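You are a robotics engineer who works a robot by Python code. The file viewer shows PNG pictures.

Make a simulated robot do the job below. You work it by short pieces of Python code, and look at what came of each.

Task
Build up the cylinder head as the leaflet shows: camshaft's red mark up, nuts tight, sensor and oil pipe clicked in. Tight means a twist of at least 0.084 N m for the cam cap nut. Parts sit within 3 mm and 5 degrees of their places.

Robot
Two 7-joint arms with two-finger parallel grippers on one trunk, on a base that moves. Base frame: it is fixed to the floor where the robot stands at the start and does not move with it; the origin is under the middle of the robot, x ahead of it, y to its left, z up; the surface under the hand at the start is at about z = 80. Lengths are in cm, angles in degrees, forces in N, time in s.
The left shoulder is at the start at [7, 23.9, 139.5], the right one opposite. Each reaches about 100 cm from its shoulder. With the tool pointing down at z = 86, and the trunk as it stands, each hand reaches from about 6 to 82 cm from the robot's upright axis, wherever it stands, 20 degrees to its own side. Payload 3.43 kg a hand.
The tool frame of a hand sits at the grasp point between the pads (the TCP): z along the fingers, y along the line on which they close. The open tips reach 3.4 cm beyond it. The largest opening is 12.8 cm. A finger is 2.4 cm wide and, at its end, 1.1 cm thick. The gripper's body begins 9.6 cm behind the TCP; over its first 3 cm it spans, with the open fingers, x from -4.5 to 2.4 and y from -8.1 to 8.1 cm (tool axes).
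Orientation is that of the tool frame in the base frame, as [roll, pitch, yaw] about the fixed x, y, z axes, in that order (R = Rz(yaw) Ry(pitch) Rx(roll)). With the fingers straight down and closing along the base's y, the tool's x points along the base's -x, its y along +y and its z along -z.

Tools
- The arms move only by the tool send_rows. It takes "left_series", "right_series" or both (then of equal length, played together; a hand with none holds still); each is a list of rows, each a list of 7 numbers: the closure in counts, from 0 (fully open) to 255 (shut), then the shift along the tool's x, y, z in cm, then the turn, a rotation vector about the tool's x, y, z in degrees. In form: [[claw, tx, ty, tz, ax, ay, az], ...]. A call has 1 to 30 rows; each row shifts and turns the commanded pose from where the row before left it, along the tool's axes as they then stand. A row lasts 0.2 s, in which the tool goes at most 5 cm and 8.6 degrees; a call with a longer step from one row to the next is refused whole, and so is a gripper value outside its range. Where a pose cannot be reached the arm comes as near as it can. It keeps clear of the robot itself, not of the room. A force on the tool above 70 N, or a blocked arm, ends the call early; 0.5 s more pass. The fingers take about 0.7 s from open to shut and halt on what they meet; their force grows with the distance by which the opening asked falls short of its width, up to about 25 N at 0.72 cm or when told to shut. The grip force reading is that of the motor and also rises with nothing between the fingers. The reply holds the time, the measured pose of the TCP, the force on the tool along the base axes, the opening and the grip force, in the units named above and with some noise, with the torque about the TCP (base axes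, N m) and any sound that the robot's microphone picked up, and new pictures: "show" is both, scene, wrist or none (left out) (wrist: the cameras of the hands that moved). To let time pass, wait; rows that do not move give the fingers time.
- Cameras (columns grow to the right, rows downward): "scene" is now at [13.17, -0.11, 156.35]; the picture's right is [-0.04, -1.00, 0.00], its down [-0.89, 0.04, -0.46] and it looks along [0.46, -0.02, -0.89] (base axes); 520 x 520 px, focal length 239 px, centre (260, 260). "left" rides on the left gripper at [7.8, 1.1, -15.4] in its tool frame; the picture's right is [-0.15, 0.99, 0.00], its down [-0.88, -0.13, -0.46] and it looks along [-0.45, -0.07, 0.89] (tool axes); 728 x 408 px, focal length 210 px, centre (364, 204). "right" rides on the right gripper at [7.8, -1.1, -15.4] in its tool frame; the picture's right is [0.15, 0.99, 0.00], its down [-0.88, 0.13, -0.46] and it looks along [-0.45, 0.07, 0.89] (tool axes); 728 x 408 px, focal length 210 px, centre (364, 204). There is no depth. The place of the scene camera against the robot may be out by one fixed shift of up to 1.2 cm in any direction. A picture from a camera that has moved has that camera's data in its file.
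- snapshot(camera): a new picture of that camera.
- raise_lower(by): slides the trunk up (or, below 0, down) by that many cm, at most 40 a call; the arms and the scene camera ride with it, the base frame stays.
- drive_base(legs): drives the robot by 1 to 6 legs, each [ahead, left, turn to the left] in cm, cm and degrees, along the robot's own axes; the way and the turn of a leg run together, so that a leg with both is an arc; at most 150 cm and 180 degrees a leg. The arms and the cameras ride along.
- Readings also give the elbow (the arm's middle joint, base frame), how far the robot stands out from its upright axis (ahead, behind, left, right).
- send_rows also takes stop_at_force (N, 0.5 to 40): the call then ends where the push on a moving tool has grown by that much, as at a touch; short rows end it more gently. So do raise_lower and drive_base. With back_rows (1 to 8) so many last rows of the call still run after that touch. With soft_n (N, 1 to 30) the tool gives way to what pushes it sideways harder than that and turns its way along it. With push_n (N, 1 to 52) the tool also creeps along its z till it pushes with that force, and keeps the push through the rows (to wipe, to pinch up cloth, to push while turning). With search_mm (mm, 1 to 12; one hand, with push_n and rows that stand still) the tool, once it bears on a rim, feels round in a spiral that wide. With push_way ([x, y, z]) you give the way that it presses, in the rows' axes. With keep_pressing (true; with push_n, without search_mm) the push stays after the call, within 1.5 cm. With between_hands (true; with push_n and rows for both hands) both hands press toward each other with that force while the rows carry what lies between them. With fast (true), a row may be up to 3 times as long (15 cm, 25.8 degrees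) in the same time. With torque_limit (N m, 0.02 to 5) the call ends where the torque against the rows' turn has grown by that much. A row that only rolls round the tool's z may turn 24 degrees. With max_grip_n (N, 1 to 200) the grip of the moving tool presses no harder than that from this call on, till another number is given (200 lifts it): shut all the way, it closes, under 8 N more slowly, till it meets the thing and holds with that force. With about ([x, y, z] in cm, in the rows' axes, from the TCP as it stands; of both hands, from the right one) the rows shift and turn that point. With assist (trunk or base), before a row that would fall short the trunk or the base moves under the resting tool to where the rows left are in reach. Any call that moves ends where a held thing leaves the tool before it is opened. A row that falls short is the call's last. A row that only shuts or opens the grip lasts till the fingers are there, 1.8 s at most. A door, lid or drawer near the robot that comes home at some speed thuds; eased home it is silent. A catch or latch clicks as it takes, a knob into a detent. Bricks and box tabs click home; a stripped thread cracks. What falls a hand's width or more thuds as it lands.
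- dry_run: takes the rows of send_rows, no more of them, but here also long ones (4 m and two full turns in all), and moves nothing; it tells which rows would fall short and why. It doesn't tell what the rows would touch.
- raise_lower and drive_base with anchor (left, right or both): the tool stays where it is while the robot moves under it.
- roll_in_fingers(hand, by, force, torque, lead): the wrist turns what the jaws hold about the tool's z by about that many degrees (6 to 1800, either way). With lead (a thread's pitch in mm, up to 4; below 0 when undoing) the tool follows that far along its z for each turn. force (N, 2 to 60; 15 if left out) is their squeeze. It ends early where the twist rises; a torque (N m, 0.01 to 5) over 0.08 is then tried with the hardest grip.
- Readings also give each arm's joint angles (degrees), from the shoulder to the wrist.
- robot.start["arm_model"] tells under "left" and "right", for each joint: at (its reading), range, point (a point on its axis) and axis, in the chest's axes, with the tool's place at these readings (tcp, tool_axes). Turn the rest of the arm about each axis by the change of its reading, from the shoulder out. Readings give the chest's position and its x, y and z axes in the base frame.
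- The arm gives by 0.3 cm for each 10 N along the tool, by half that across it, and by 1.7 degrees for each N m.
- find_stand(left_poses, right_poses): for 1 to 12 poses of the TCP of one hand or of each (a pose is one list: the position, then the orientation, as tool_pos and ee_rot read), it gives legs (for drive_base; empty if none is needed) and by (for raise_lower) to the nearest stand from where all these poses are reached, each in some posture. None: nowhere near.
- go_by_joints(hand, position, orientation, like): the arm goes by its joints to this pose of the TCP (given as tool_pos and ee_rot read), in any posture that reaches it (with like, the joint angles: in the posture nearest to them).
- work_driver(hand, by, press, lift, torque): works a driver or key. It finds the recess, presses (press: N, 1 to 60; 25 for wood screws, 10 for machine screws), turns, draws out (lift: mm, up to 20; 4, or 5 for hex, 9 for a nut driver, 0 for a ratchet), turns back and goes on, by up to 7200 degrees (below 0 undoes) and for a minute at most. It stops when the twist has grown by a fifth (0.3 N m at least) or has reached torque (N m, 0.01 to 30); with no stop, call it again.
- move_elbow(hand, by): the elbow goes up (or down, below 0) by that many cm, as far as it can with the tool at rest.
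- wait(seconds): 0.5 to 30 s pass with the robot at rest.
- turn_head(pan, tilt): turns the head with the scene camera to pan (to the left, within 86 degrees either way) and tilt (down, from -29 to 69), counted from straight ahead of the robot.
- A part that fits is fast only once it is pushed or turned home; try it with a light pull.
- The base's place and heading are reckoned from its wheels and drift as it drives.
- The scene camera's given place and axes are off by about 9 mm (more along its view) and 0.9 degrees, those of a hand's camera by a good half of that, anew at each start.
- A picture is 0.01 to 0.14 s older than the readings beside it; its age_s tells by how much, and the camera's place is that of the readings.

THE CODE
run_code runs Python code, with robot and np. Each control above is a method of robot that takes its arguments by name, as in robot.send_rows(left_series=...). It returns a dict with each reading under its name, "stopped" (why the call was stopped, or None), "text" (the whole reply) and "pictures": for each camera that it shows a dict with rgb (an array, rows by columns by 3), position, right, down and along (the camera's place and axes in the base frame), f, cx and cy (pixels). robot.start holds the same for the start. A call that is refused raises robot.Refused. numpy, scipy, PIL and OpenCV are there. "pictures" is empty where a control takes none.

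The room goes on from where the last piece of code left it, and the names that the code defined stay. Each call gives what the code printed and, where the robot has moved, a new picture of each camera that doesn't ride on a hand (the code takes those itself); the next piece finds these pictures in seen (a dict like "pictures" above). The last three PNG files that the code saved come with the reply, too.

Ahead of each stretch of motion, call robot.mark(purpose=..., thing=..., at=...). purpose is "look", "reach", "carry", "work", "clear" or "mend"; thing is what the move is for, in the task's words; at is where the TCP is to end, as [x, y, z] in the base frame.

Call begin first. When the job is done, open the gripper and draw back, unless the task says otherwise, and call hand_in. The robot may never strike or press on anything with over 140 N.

Request:
begin()

```text
The code runs in /workdir/runs/start0.
t: 0.0
left_tool_pos: [55.26, 43.33, 118.73]
left_ee_rot: [-179.9, -0.1, -180.0]
left_ft_force: [0.5, 0.4, 1.0]
left_wrist_torque: [0.0, 0.01, 0.0]
left_grip_width: 12.82
left_finger_force: 0.0
left_joint angles: [76.0, 65.4, -66.5, 106.4, -92.7, 101.8, -140.4]
left_elbow: [27.14, 61.99, 136.1]
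right_tool_pos: [43.93, -4.71, 114.03]
right_ee_rot: [179.9, -0.1, -180.0]
right_ft_force: [-1.0, -0.5, -0.5]
right_wrist_torque: [0.03, 0.02, -0.02]
right_grip_width: 12.81
right_finger_force: 0.1
right_joint angles: [75.3, 22.6, -76.4, 126.3, -96.7, 104.2, -78.8]
right_elbow: [46.56, -37.61, 129.77]
trunk travel left (down, up): [-87.5, 6.5]
robot x, y, heading: [0.18, 0.28, -0.0]
stands out: [60.8, 29.9, 69.9, 44.5]
chest position: [0.6, 0.28, 139.43]
chest axes: [[1.0, 0.0, -0.0038], [0.0, 1.0, -0.0014], [0.0038, 0.0014, 1.0]]
head pan, tilt: [-2.5, 62.2]
at 0 s; pictures: scene
```

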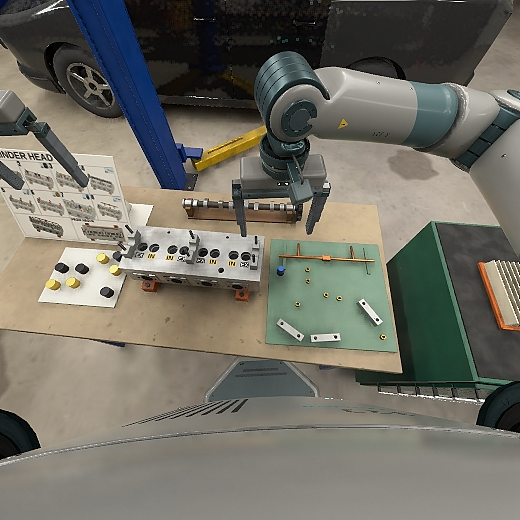

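```python
from PIL import Image
import json
print(robot.start.keys())
print(robot.start['arm_model'])
print([m for m in dir(robot) if not m.startswith('_')])
P={}
for c in ['scene','left','right']:
    r=robot.snapshot(camera=c)
    p=r['pictures'][c]; P[c]=p
    print(c,{k:v for k,v in p.items() if k!='rgb'})
    im=Image.fromarray(p['rgb']); im=im.resize((im.width*2,im.height*2),Image.LANCZOS); im.save(f'{c}.png')
print(r['text'])
```

```text
dict_keys(['stopped', 'text', 't', 'left_tool_pos', 'left_ee_rot', 'left_ft_force', 'left_wrist_torque', 'left_grip_width', 'left_finger_force', 'left_joint angles', 'left_elbow', 'right_tool_pos', 'right_ee_rot', 'right_ft_force', 'right_wrist_torque', 'right_grip_width', 'right_finger_force', 'right_joint angles', 'right_elbow', 'trunk travel left (down, up)', 'robot x, y, heading', 'stands out', 'chest position', 'chest axes', 'head pan, tilt', 'pictures', 'arm_model'])
{'left': {'at': [75.99, 65.44, -66.49, 106.44, -92.7, 101.79, -140.44], 'range': [[-66.0, 170.0], [-23.0, 147.0], [-147.0, 147.0], [2.0, 144.0], [-164.0, 164.0], [-115.0, 115.0], [-172.0, 172.0]], 'point': [[6.46, 16.13, 0.08], [6.46, 23.75, 0.09], [11.65, 35.44, -1.16], [26.71, 61.47, -3.48], [36.93, 57.26, -1.37], [54.18, 42.99, 3.4], [54.22, 43.0, -2.1]], 'axis': [[0.0, -1.0, -0.0014], [0.2383, -0.0014, 0.9712], [-0.4037, -0.9097, 0.0978], [0.1339, -0.1645, -0.9772], [-0.7538, 0.6233, -0.2082], [0.6363, 0.7714, 0.0055], [-0.0065, -0.0018, 1.0]], 'slides': [False, False, False, False, False, False, False], 'tcp': [54.34, 43.03, -20.2], 'tool_axes': [[-1.0, -0.0006, -0.0065], [-0.0006, 1.0, 0.0018], [0.0065, 0.0018, -1.0]]}, 'right': {'at': [75.33, 22.62, -76.38, 126.26, -96.67, 104.22, -78.82], 'range': [[-66.0, 170.0], [-23.0, 147.0], [-147.0, 147.0], [2.0,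 144.0], [-164.0, 164.0], [-115.0, 115.0], [-172.0, 172.0]], 'point': [[6.46, -16.52, 0.04], [6.46, -24.14, 0.03], [17.95, -29.08, -2.94], [46.13, -37.67, -9.42], [47.25, -26.72, -7.11], [42.92, -4.96, -1.48], [42.95, -4.95, -6.98]], 'axis': [[0.0, -1.0, -0.0014], [-0.2496, 0.0013, -0.9684], [0.8939, -0.3843, -0.2309], [0.1548, -0.2187, 0.9634], [-0.1895, 0.9505, 0.2462], [-0.981, -0.1938, -0.0068], [0.0066, 0.002, -1.0]], 'slides': [False, False, False, False, False, False, False], 'tcp': [43.07, -4.91, -25.08], 'tool_axes': [[-1.0, 0.0002, -0.0066], [0.0002, 1.0, 0.002], [0.0066, 0.002, -1.0]]}}
['Refused', 'start']
scene {'position': array([ 1.3170e+01, -1.1000e-01,  1.5635e+02]), 'right': array([-0.044 , -0.999 ,  0.0016]), 'down': array([-0.8852,  0.0382, -0.4636]), 'along': array([ 0.4631, -0.0218, -0.8861]), 'f': 239.4, 'cx': 260.0, 'cy': 260.0, 'age_s': 0.042}
left {'position': array([ 47.51,  44.51, 134.15]), 'right': array([ 1.448e-01,  9.895e-01, -4.000e-04]), 'down': array([ 0.8811, -0.1287,  0.4552]), 'along': array([ 0.4504, -0.0662, -0.8904]), 'f': 209.7, 'cx': 364.0, 'cy': 204.0, 'age_s': 0.047}
right {'position': array([ 36.25,  -5.73, 129.43]), 'right': array([-0.1447,  0.9894, -0.0012]), 'down': array([0.8814, 0.1294, 0.4543]), 'along': array([ 0.4496,  0.0647, -0.8909]), 'f': 209.7, 'cx': 364.0, 'cy': 204.0, 'age_s': 0.023}
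taken
at 0 s; pictures: scene.png, left.png, right.png
```

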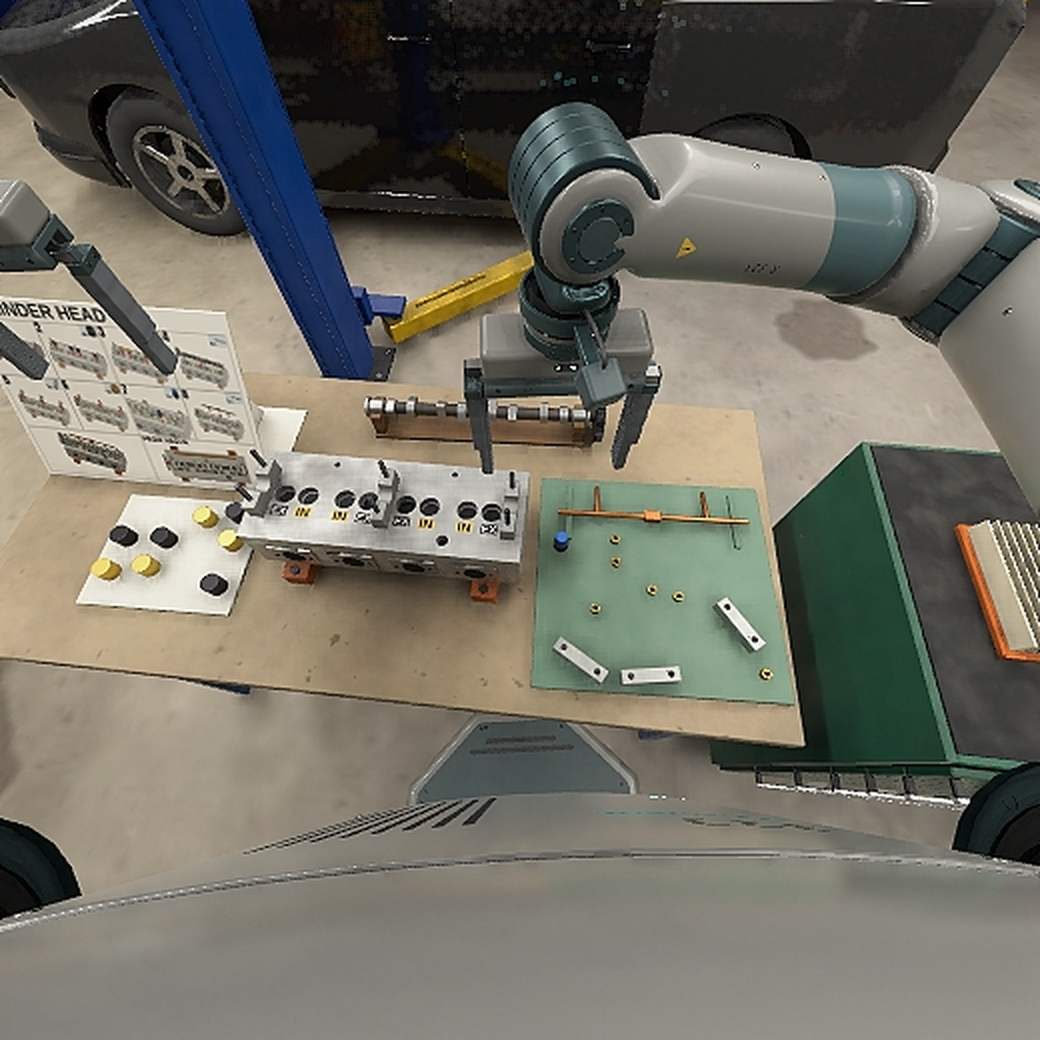

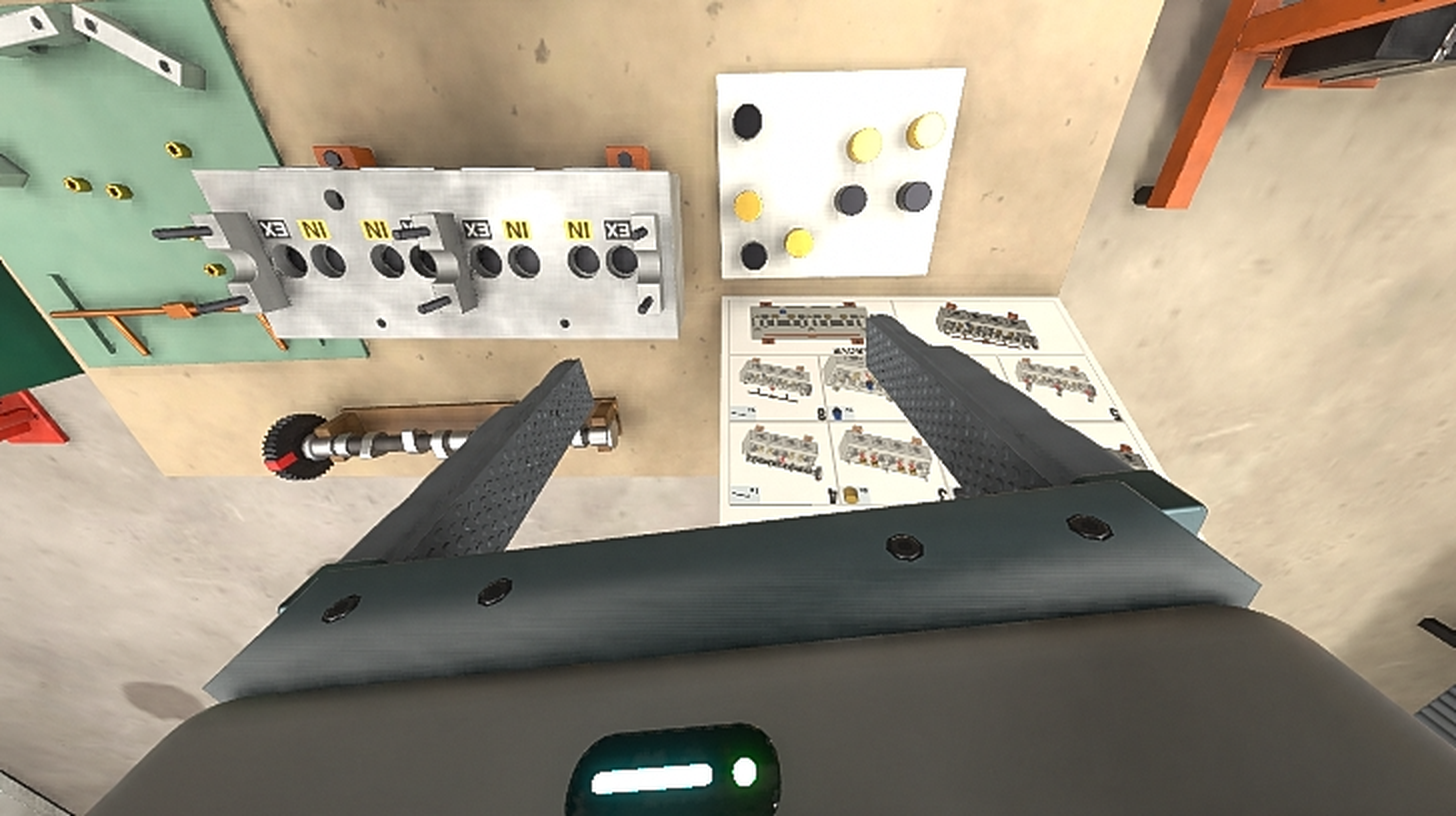

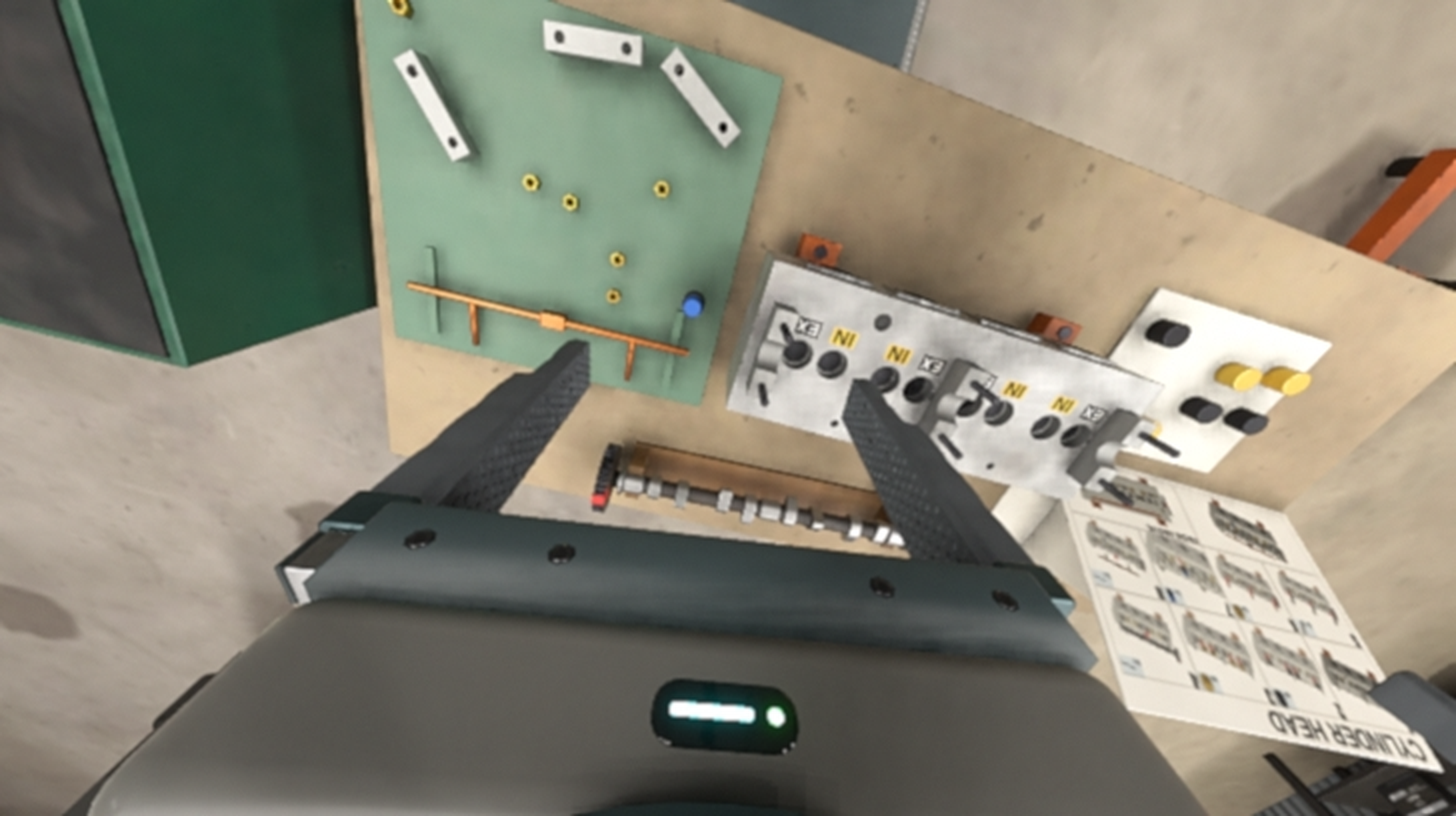

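```python
import cv2
def crop(p,x0,y0,x1,y1,s,name,rot=False):
    im=Image.fromarray(p['rgb'] if isinstance(p,dict) else p).crop((x0,y0,x1,y1))
    im=im.resize((int((x1-x0)*s),int((y1-y0)*s)),Image.BICUBIC)
    if rot: im=im.rotate(180)
    im.save(name)
crop(P['scene'],0,140,160,250,8,'a.png')
crop(P['left'],355,140,590,270,6,'b.png',True)
crop(P['right'],520,220,728,400,6,'c.png',True)
```

```text
at 0 s; pictures: a.png, b.png, c.png
```

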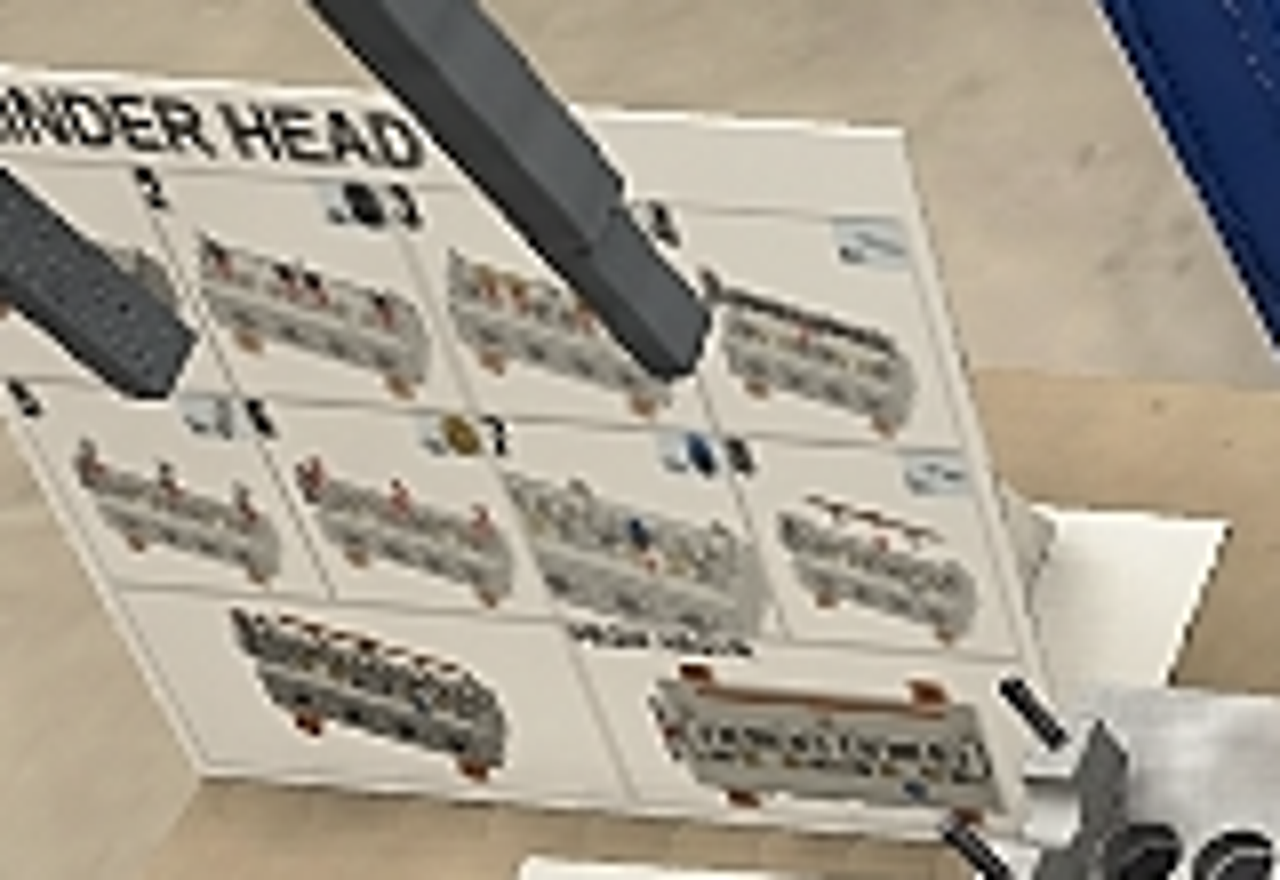

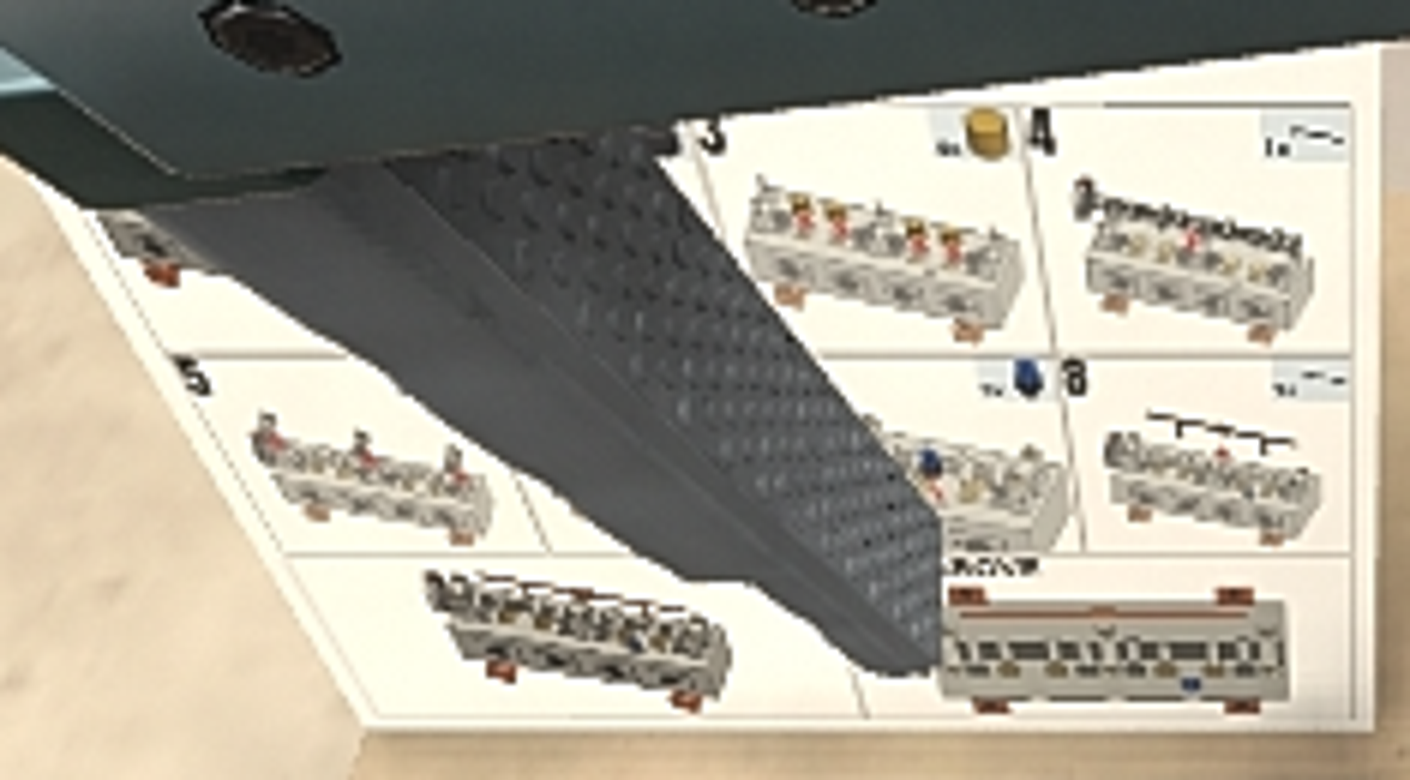

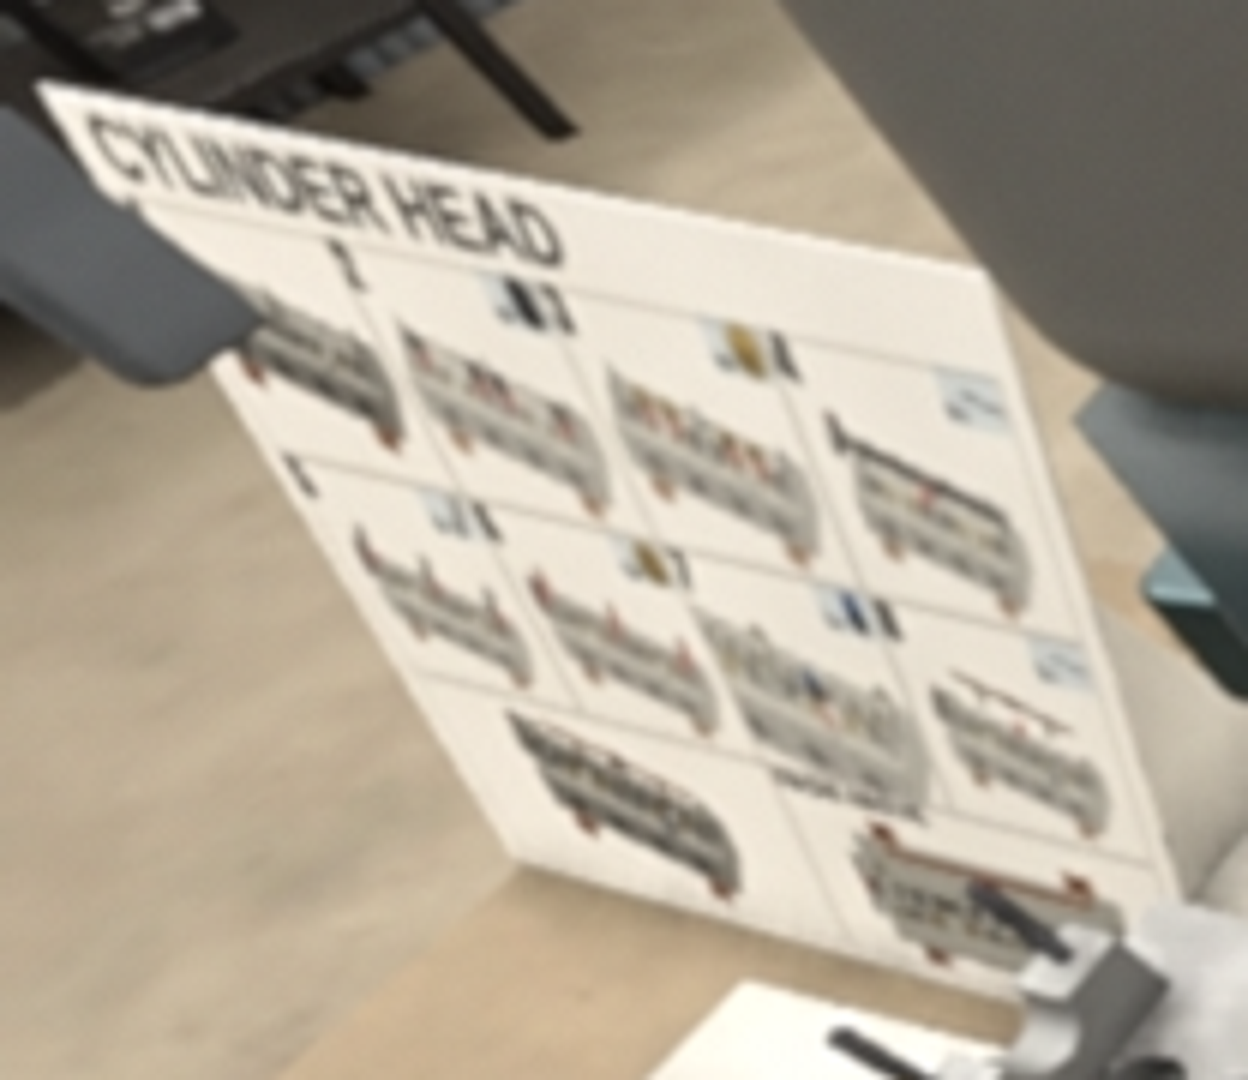

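```python
def snap(c,n=4):
    ims=[];ps=[]
    for i in range(n):
        r=robot.snapshot(camera=c); p=r['pictures'][c]; ims.append(p['rgb'].astype(float)); ps.append(p)
    q=dict(ps[-1]); q['rgb']=np.clip(np.mean(ims,0)+.5,0,255).astype(np.uint8)
    for k in ['position','right','down','along']: q[k]=np.mean([p[k] for p in ps],0)
    q['cam']=c
    return q
from PIL import ImageDraw
def crop(p,x0,y0,x1,y1,s,name,rot=False,grid=0,pts=None):
    im=Image.fromarray(p['rgb'] if isinstance(p,dict) else p).crop((x0,y0,x1,y1))
    im=im.resize((int((x1-x0)*s),int((y1-y0)*s)),Image.BICUBIC)
    d=ImageDraw.Draw(im)
    if grid:
        for x in range((x0//grid+1)*grid,x1,grid):
            d.line([((x-x0)*s,0),((x-x0)*s,8)],fill=(255,0,0)); d.text(((x-x0)*s+2,8),str(x),fill=(255,0,0))
        for y in range((y0//grid+1)*grid,y1,grid):
            d.line([(0,(y-y0)*s),(8,(y-y0)*s)],fill=(255,0,0)); d.text((10,(y-y0)*s-4),str(y),fill=(255,0,0))
    if pts is not None:
        for u,v in pts:
            X=(u-x0)*s;Y=(v-y0)*s
            d.line([(X-4,Y),(X+4,Y)],fill=(255,0,255));d.line([(X,Y-4),(X,Y+4)],fill=(255,0,255))
    if rot: im=im.rotate(180)
    im.save(name)
for c in ['scene','left','right']: P[c]=snap(c,8)
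print(robot.snapshot(camera='left').keys())
S0,L0,R0=P['scene'],P['left'],P['right']
crop(L0,60,60,360,250,5,'a.png',grid=20)
crop(R0,340,100,620,290,5,'b.png',grid=20)
crop(S0,100,185,320,315,7,'c.png',grid=20)
```

```text
dict_keys(['stopped', 'text', 'taken', 'pictures'])
at 0 s; pictures: a.png, b.png, c.png
```

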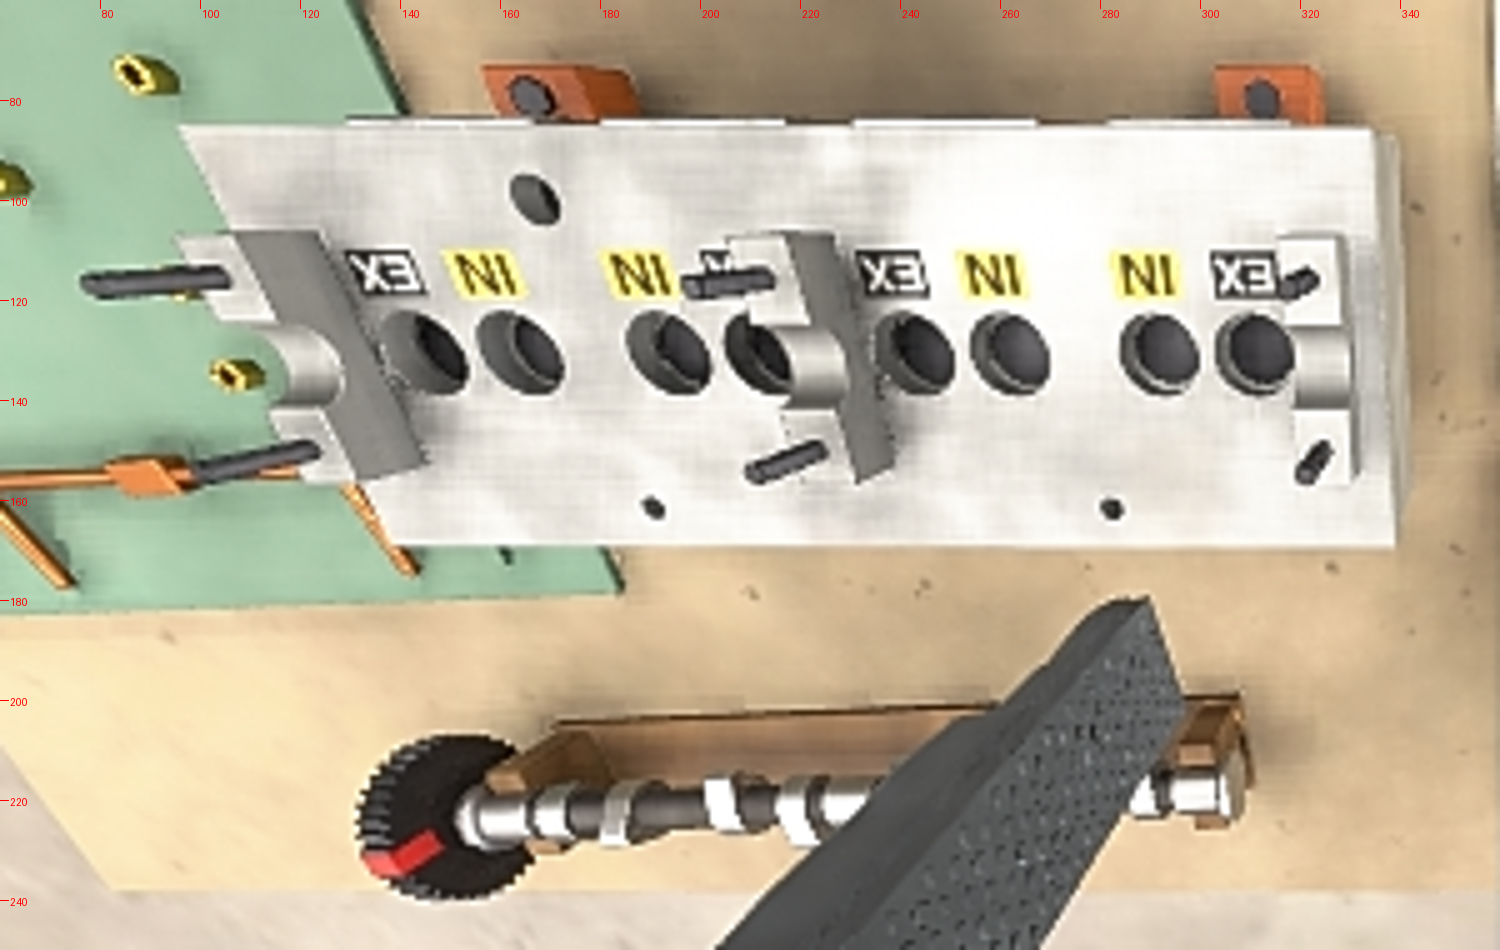

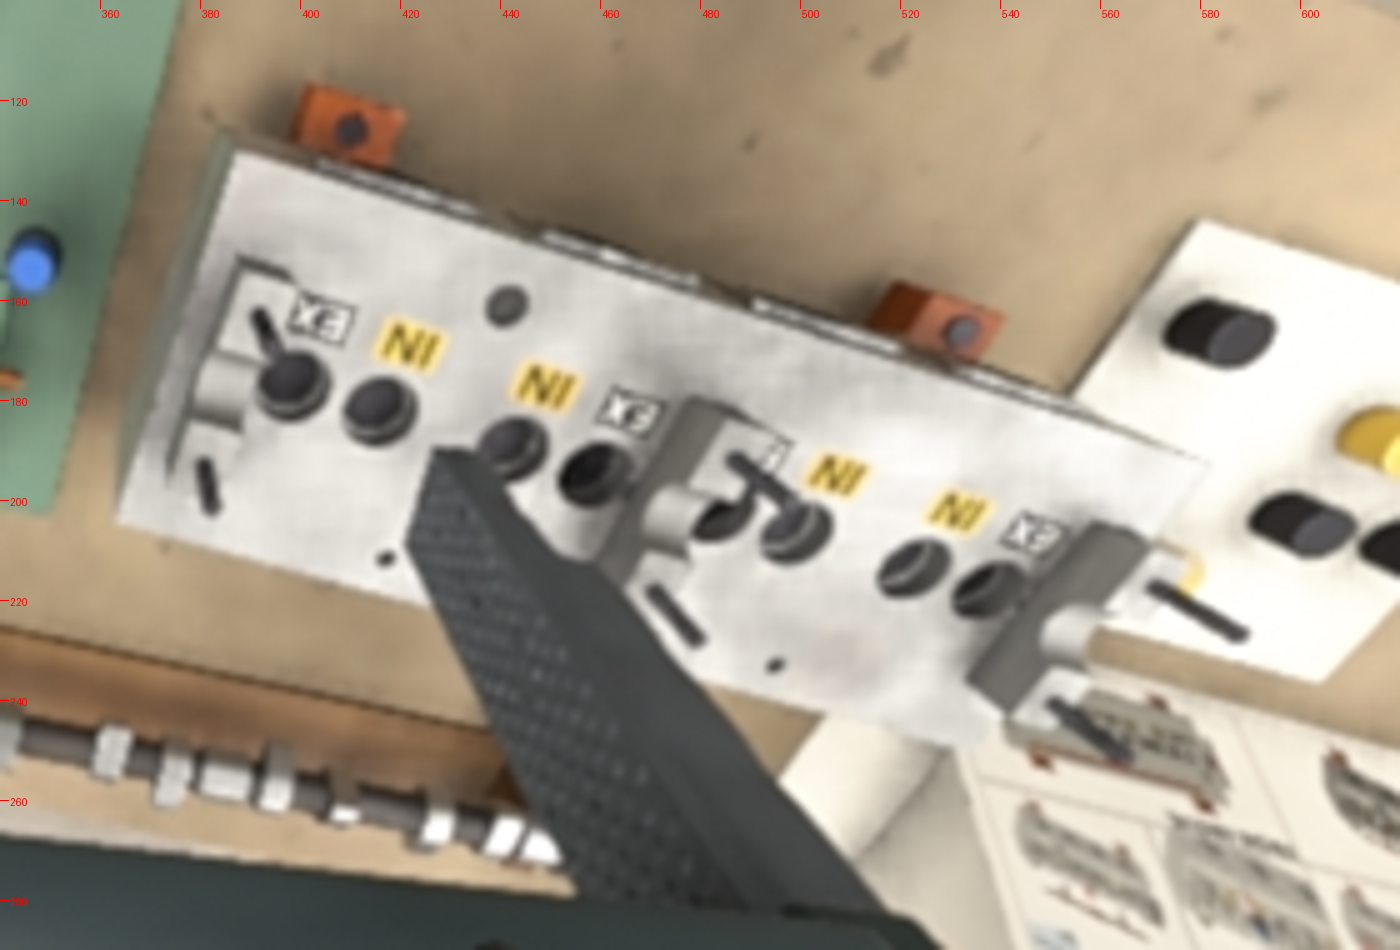

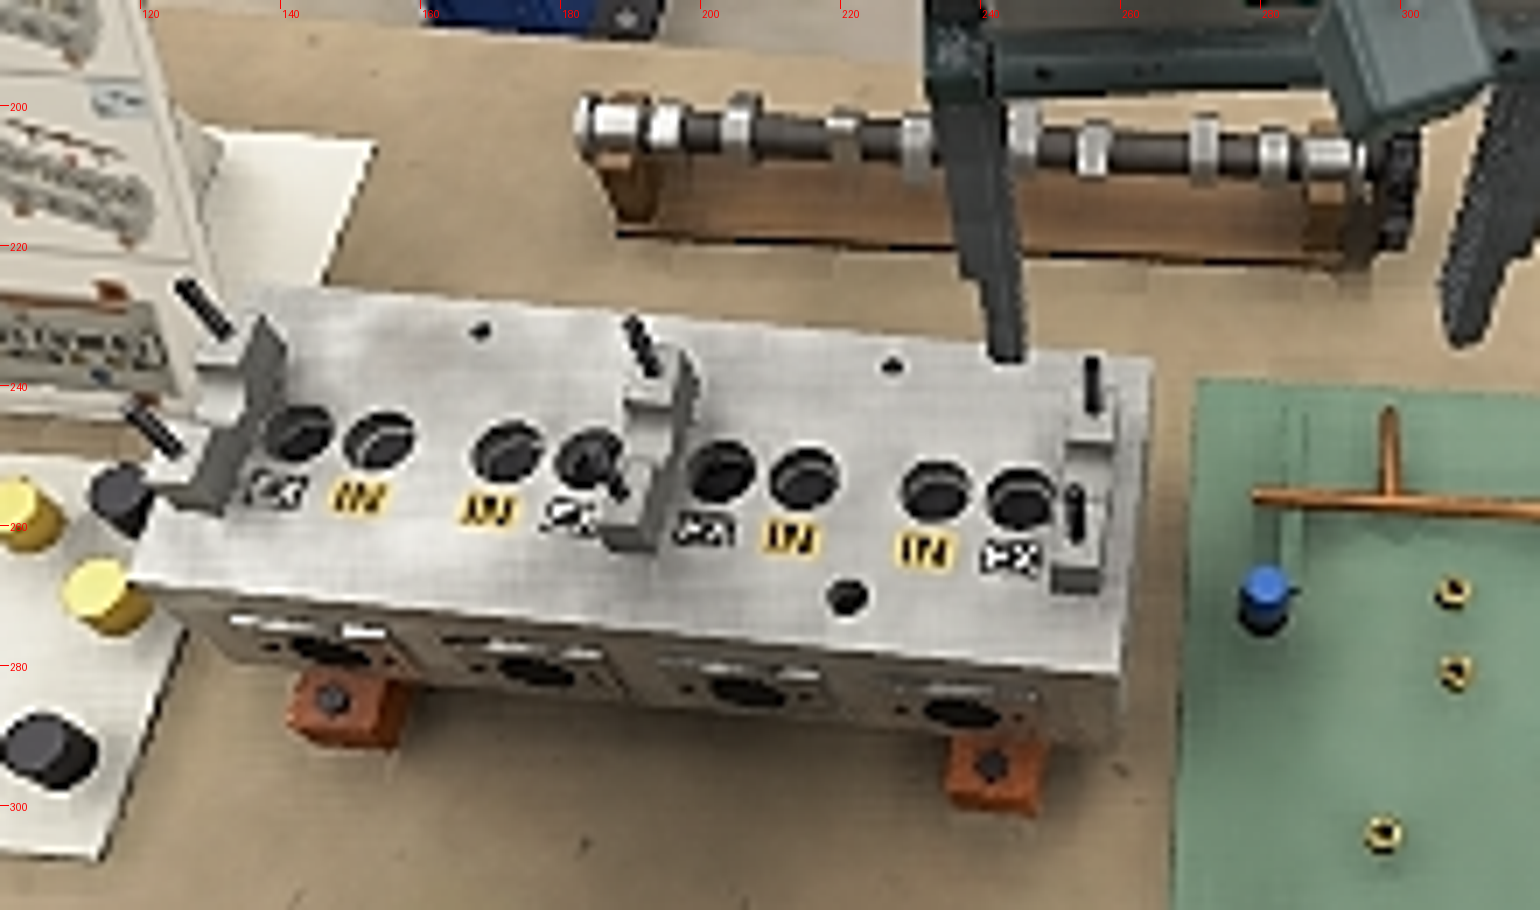

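```python
from scipy.spatial.transform import Rotation as Rot
from scipy.optimize import least_squares
np.set_printoptions(precision=2,suppress=True,linewidth=150)
def ray(p,uv):
    d=p['along']+p['right']*(uv[0]-p['cx'])/p['f']+p['down']*(uv[1]-p['cy'])/p['f']
    return p['position'],d/np.linalg.norm(d)
def proj(p,X):
    d=np.asarray(X,float)-p['position']
    z=d@p['along']
    return np.stack([p['cx']+p['f']*(d@p['right'])/z,p['cy']+p['f']*(d@p['down'])/z],-1)
def onz(p,uv,z):
    o,d=ray(p,uv); return o+d*(z-o[2])/d[2]
def tri(obs):
    A=np.zeros((3,3));b=np.zeros(3)
    for p,uv in obs:
        o,d=ray(p,uv);M=np.eye(3)-np.outer(d,d);A+=M;b+=M@o
    X=np.linalg.solve(A,b)
    return X,[proj(p,X)-np.array(uv) for p,uv in obs]
def cv(d,x0,y0,s): return {k:(x0+v[0]/s,y0+v[1]/s) for k,v in d.items()}
oL=cv(dict(B8=(425,352),B7=(521,352),B6=(668,352),B4=(914,352),B3=(1010,352),B2=(1159,352),B1=(1255,353),SH=(535,199),PR=(653,508),PL=(1112,509),cNR=(178,125),cNL=(1372,129),cFL=(1394,547),sNR=(90,286),sFR=(197,473),sNM=(692,287),sFM=(755,473),sNL=(1290,288),sFL=(1308,474),bR=(532,96),bL=(1261,98)),60,60,5)
oR=cv(dict(B8=(294,385),B7=(380,410),B6=(513,450),B5=(594,474),B3=(796,531),B2=(913,567),B1=(987,589),SH=(506,305),PR=(386,558),PL=(775,665),cNR=(234,150),cFR=(117,520),sFR=(211,508),sNL=(1241,634),sFL=(1125,755),sFM=(697,639),bR=(351,129),bL=(960,329)),340,100,5)
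oS=cv(dict(B1=(298,433),B2=(379,440),B3=(508,451),B4=(590,459),B5=(721,470),B6=(804,478),B7=(936,490),B8=(1021,498),SH=(848,597),PL=(481,330),PR=(892,366),cNL=(128,582),cNR=(1118,674),cFR=(1152,358),sFL=(184,286),sNL=(134,406),sFM=(632,322),sFR=(1092,362),sNR=(1075,490),bR=(992,764),bL=(334,699)),100,185,7)
for k in sorted(set(oL)|set(oR)|set(oS)):
    ob=[(p,o[k]) for p,o in [(L0,oL),(R0,oR),(S0,oS)] if k in o]
    if len(ob)>1:
        X,e=tri(ob); print(k,X,np.array(e).ravel())
crop(L0,345,20,500,150,8,'a.png',grid=20)
crop(R0,170,0,400,270,5,'b.png',grid=20)
crop(S0,255,230,405,360,8,'c.png',grid=20)
```

```text
B1 [52.48 33.69 92.25] [ 1.1   4.14  5.72 -1.49  2.66  0.91]
B2 [51.92 30.07 92.32] [ 1.09  4.22  5.51 -1.56  2.49  0.94]
B3 [51.06 24.44 92.4 ] [ 0.92  4.09  4.68 -1.52  1.99  0.97]
B4 [50.01 21.25 93.33] [-0.49  1.63 -0.49  0.92]
B5 [51.21 16.13 90.22] [0.19 0.45 0.18 0.29]
B6 [49.12 11.68 92.71] [ 0.54  3.93  2.92 -2.35  0.87  0.58]
B7 [48.28  6.12 92.71] [ 0.25  3.83  2.04 -2.49  0.32  0.57]
B8 [47.74  2.58 92.8 ] [ 0.09  3.72  1.32 -2.77 -0.14  0.44]
PL [57.42 26.36 92.43] [ 0.72  3.38  4.21 -0.76  2.19  1.2 ]
PR [54.53  8.02 92.8 ] [-0.09  3.14  2.05 -1.31  0.65  0.96]
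SH [43.6   9.66 92.6 ] [ 1.32  4.34  3.1  -3.71  0.74 -0.1 ]
bL [43.61 34.31 83.58] [ 1.04  4.41  5.19 -2.91  2.03  0.08]
bR [39.18  4.47 83.94] [ 1.34  4.35  1.76 -4.53 -0.07 -0.41]
cFR [53.97 -3.35 94.22] [-0.3  -0.39 -0.22 -0.18]
cNL [45.17 39.74 93.36] [-0.09  0.22 -0.08  0.1 ]
cNR [39.72 -1.22 92.65] [ 1.78  4.72  1.47 -5.18 -0.28 -0.43]
sFL [55.86 36.17 98.55] [ 1.49  3.91  6.69 -0.39  3.36  1.38]
sFM [53.01 17.59 98.95] [ 0.88  3.97  4.42 -0.96  1.89  1.28]
sFR [50.12 -0.65 99.47] [-0.49  3.48  1.05 -2.19 -0.17  0.73]
sNL [50.08 37.   98.62] [ 1.62  4.9   7.84 -1.36  3.16  1.04]
sNR [44.17  0.31 99.43] [-0.69  2.1  -0.48  1.18]
at 0 s; pictures: a.png, b.png, c.png
```

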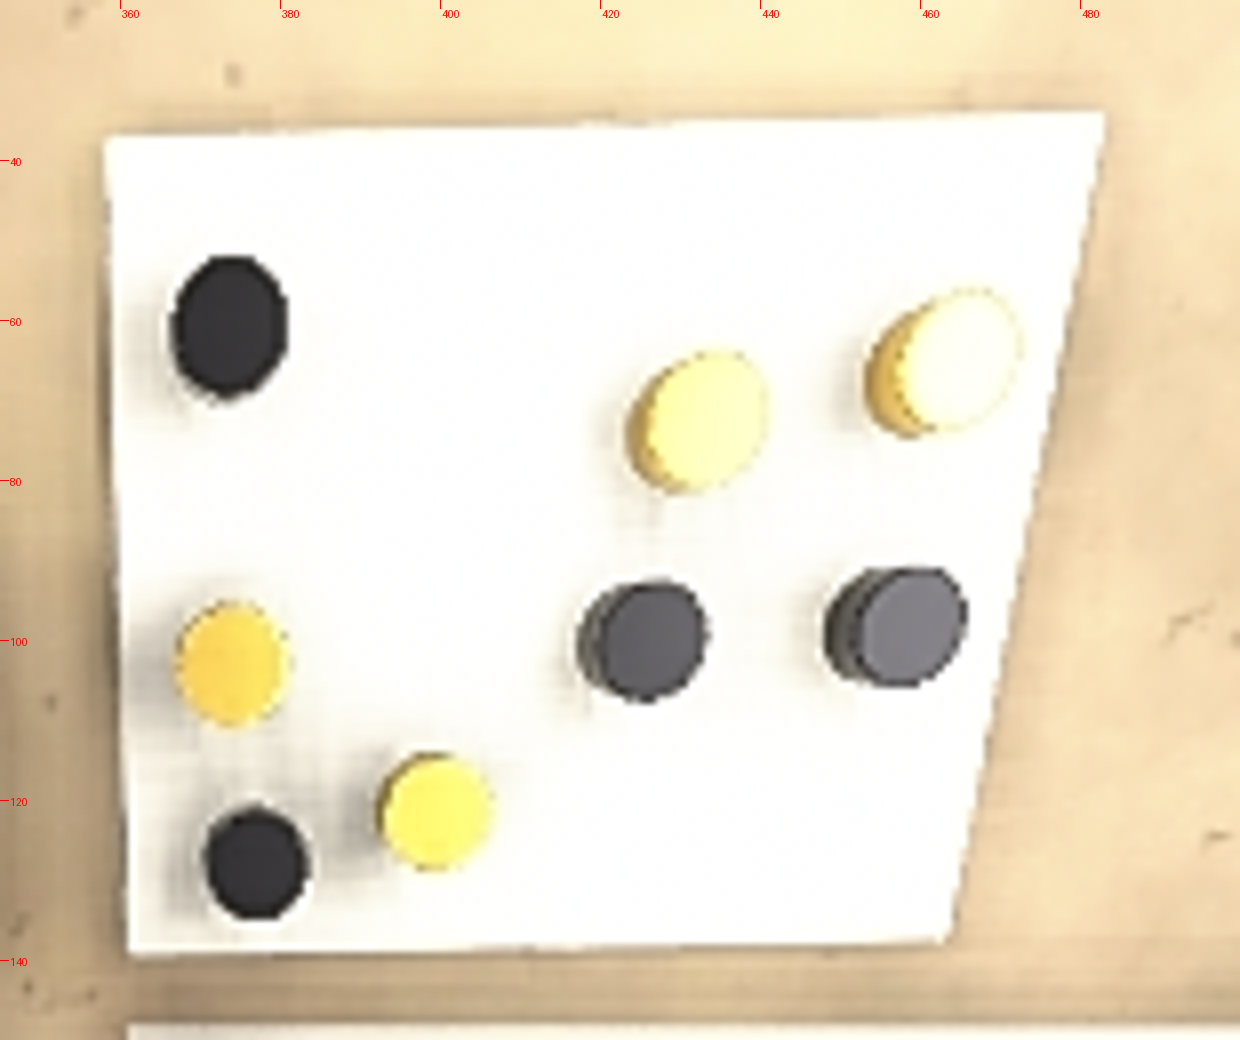

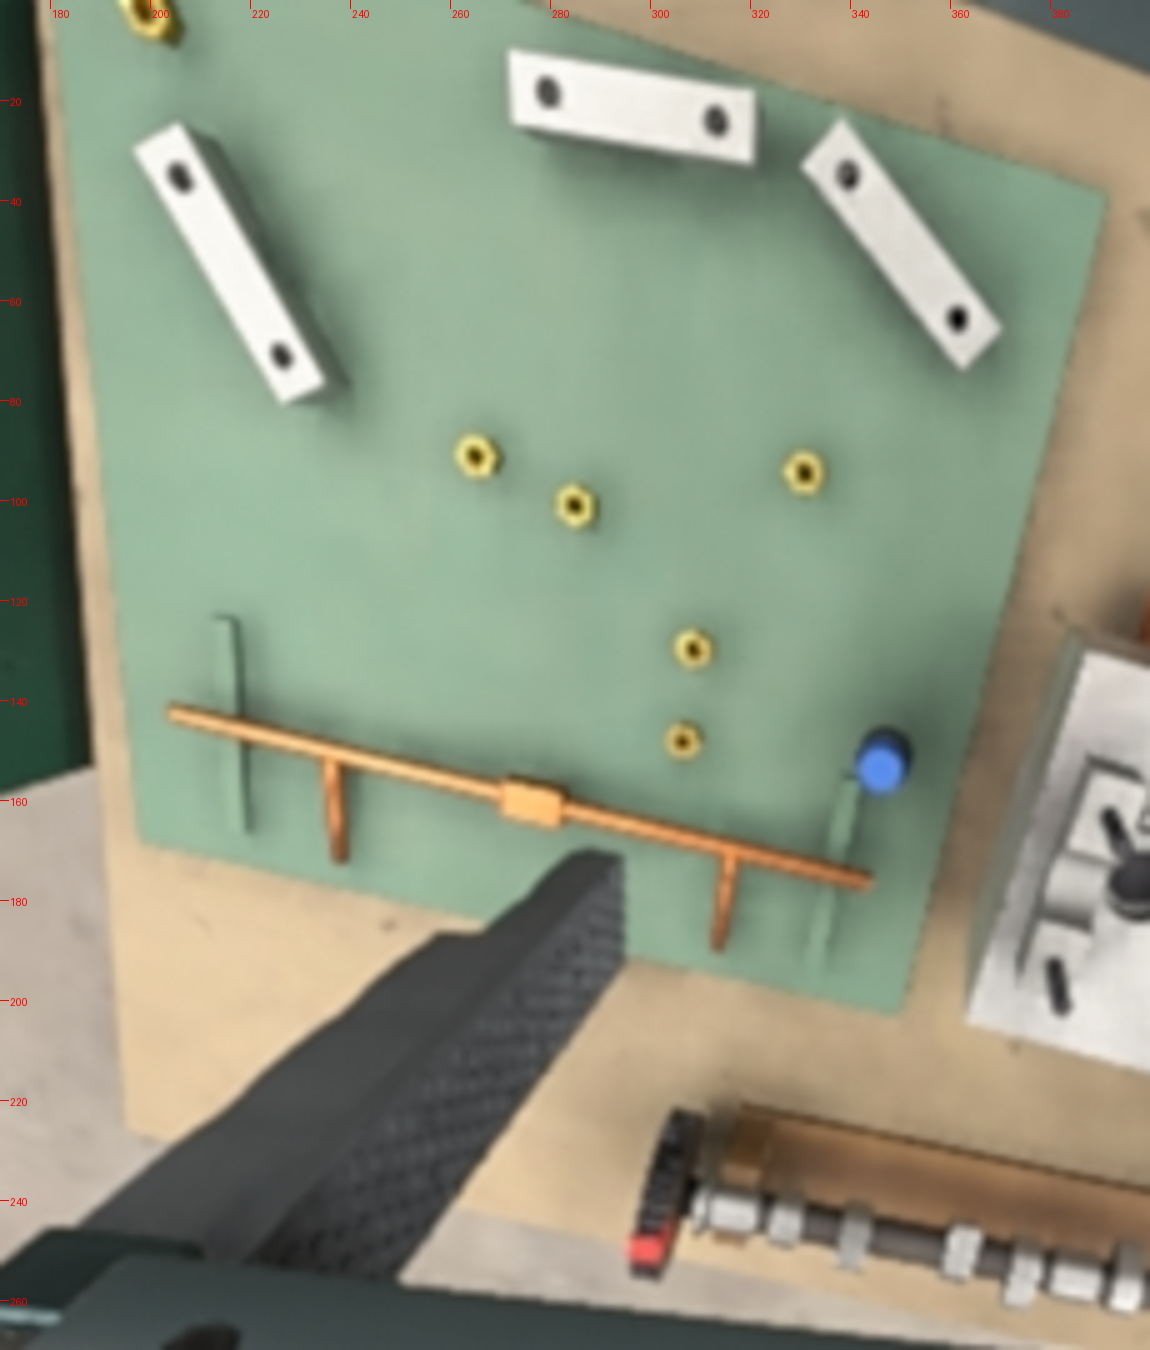

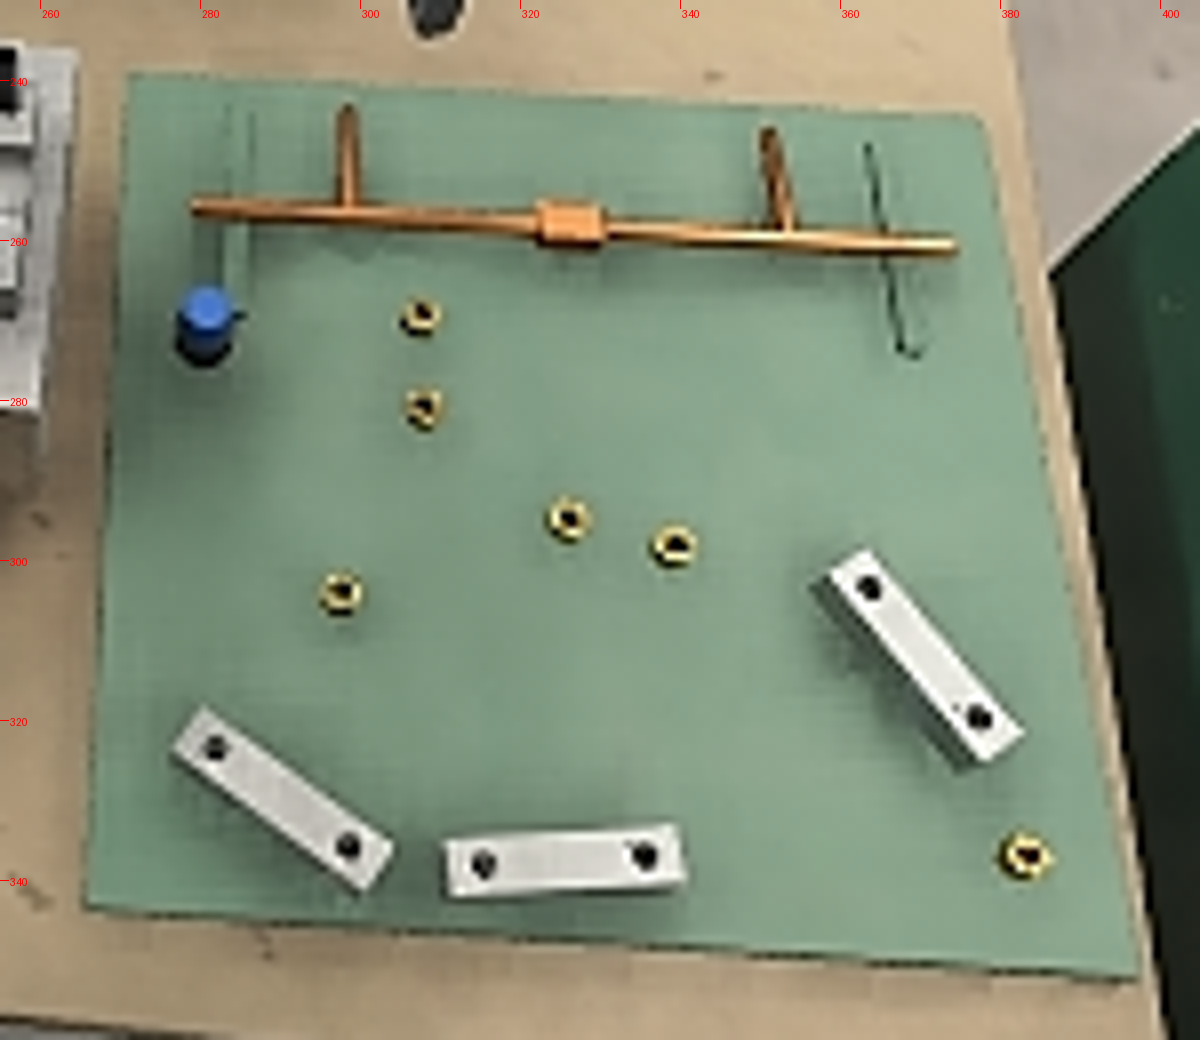

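```python
def RM(rpy): return Rot.from_euler('xyz',rpy,degrees=True).as_matrix()
st=robot.start
CAM0={}
for h,p in [('left',L0),('right',R0)]:
    R=RM(st[h+'_ee_rot']);t=np.array(st[h+'_tool_pos'])
    Rc=np.stack([p['right'],p['down'],p['along']],1)
    CAM0[h]=(R.T@Rc,R.T@(p['position']-t)); print(h,CAM0[h])
    pts=[proj(p,t+R@np.array([x,y,z])) for x in(-1.2,1.2) for y in (-7.51,-6.41,6.41,7.51) for z in (3.4,0)]
    crop(p,230,140,510,290,5,h+'.png',grid=20,pts=pts)
```

```text
left (array([[-0.14, -0.88, -0.45],
       [ 0.99, -0.13, -0.06],
       [-0.  , -0.46,  0.89]]), array([  7.78,   1.15, -15.41]))
right (array([[ 0.14, -0.88, -0.45],
       [ 0.99,  0.13,  0.06],
       [ 0.  , -0.46,  0.89]]), array([  7.71,  -0.99, -15.39]))
at 0 s; pictures: left.png, right.png
```

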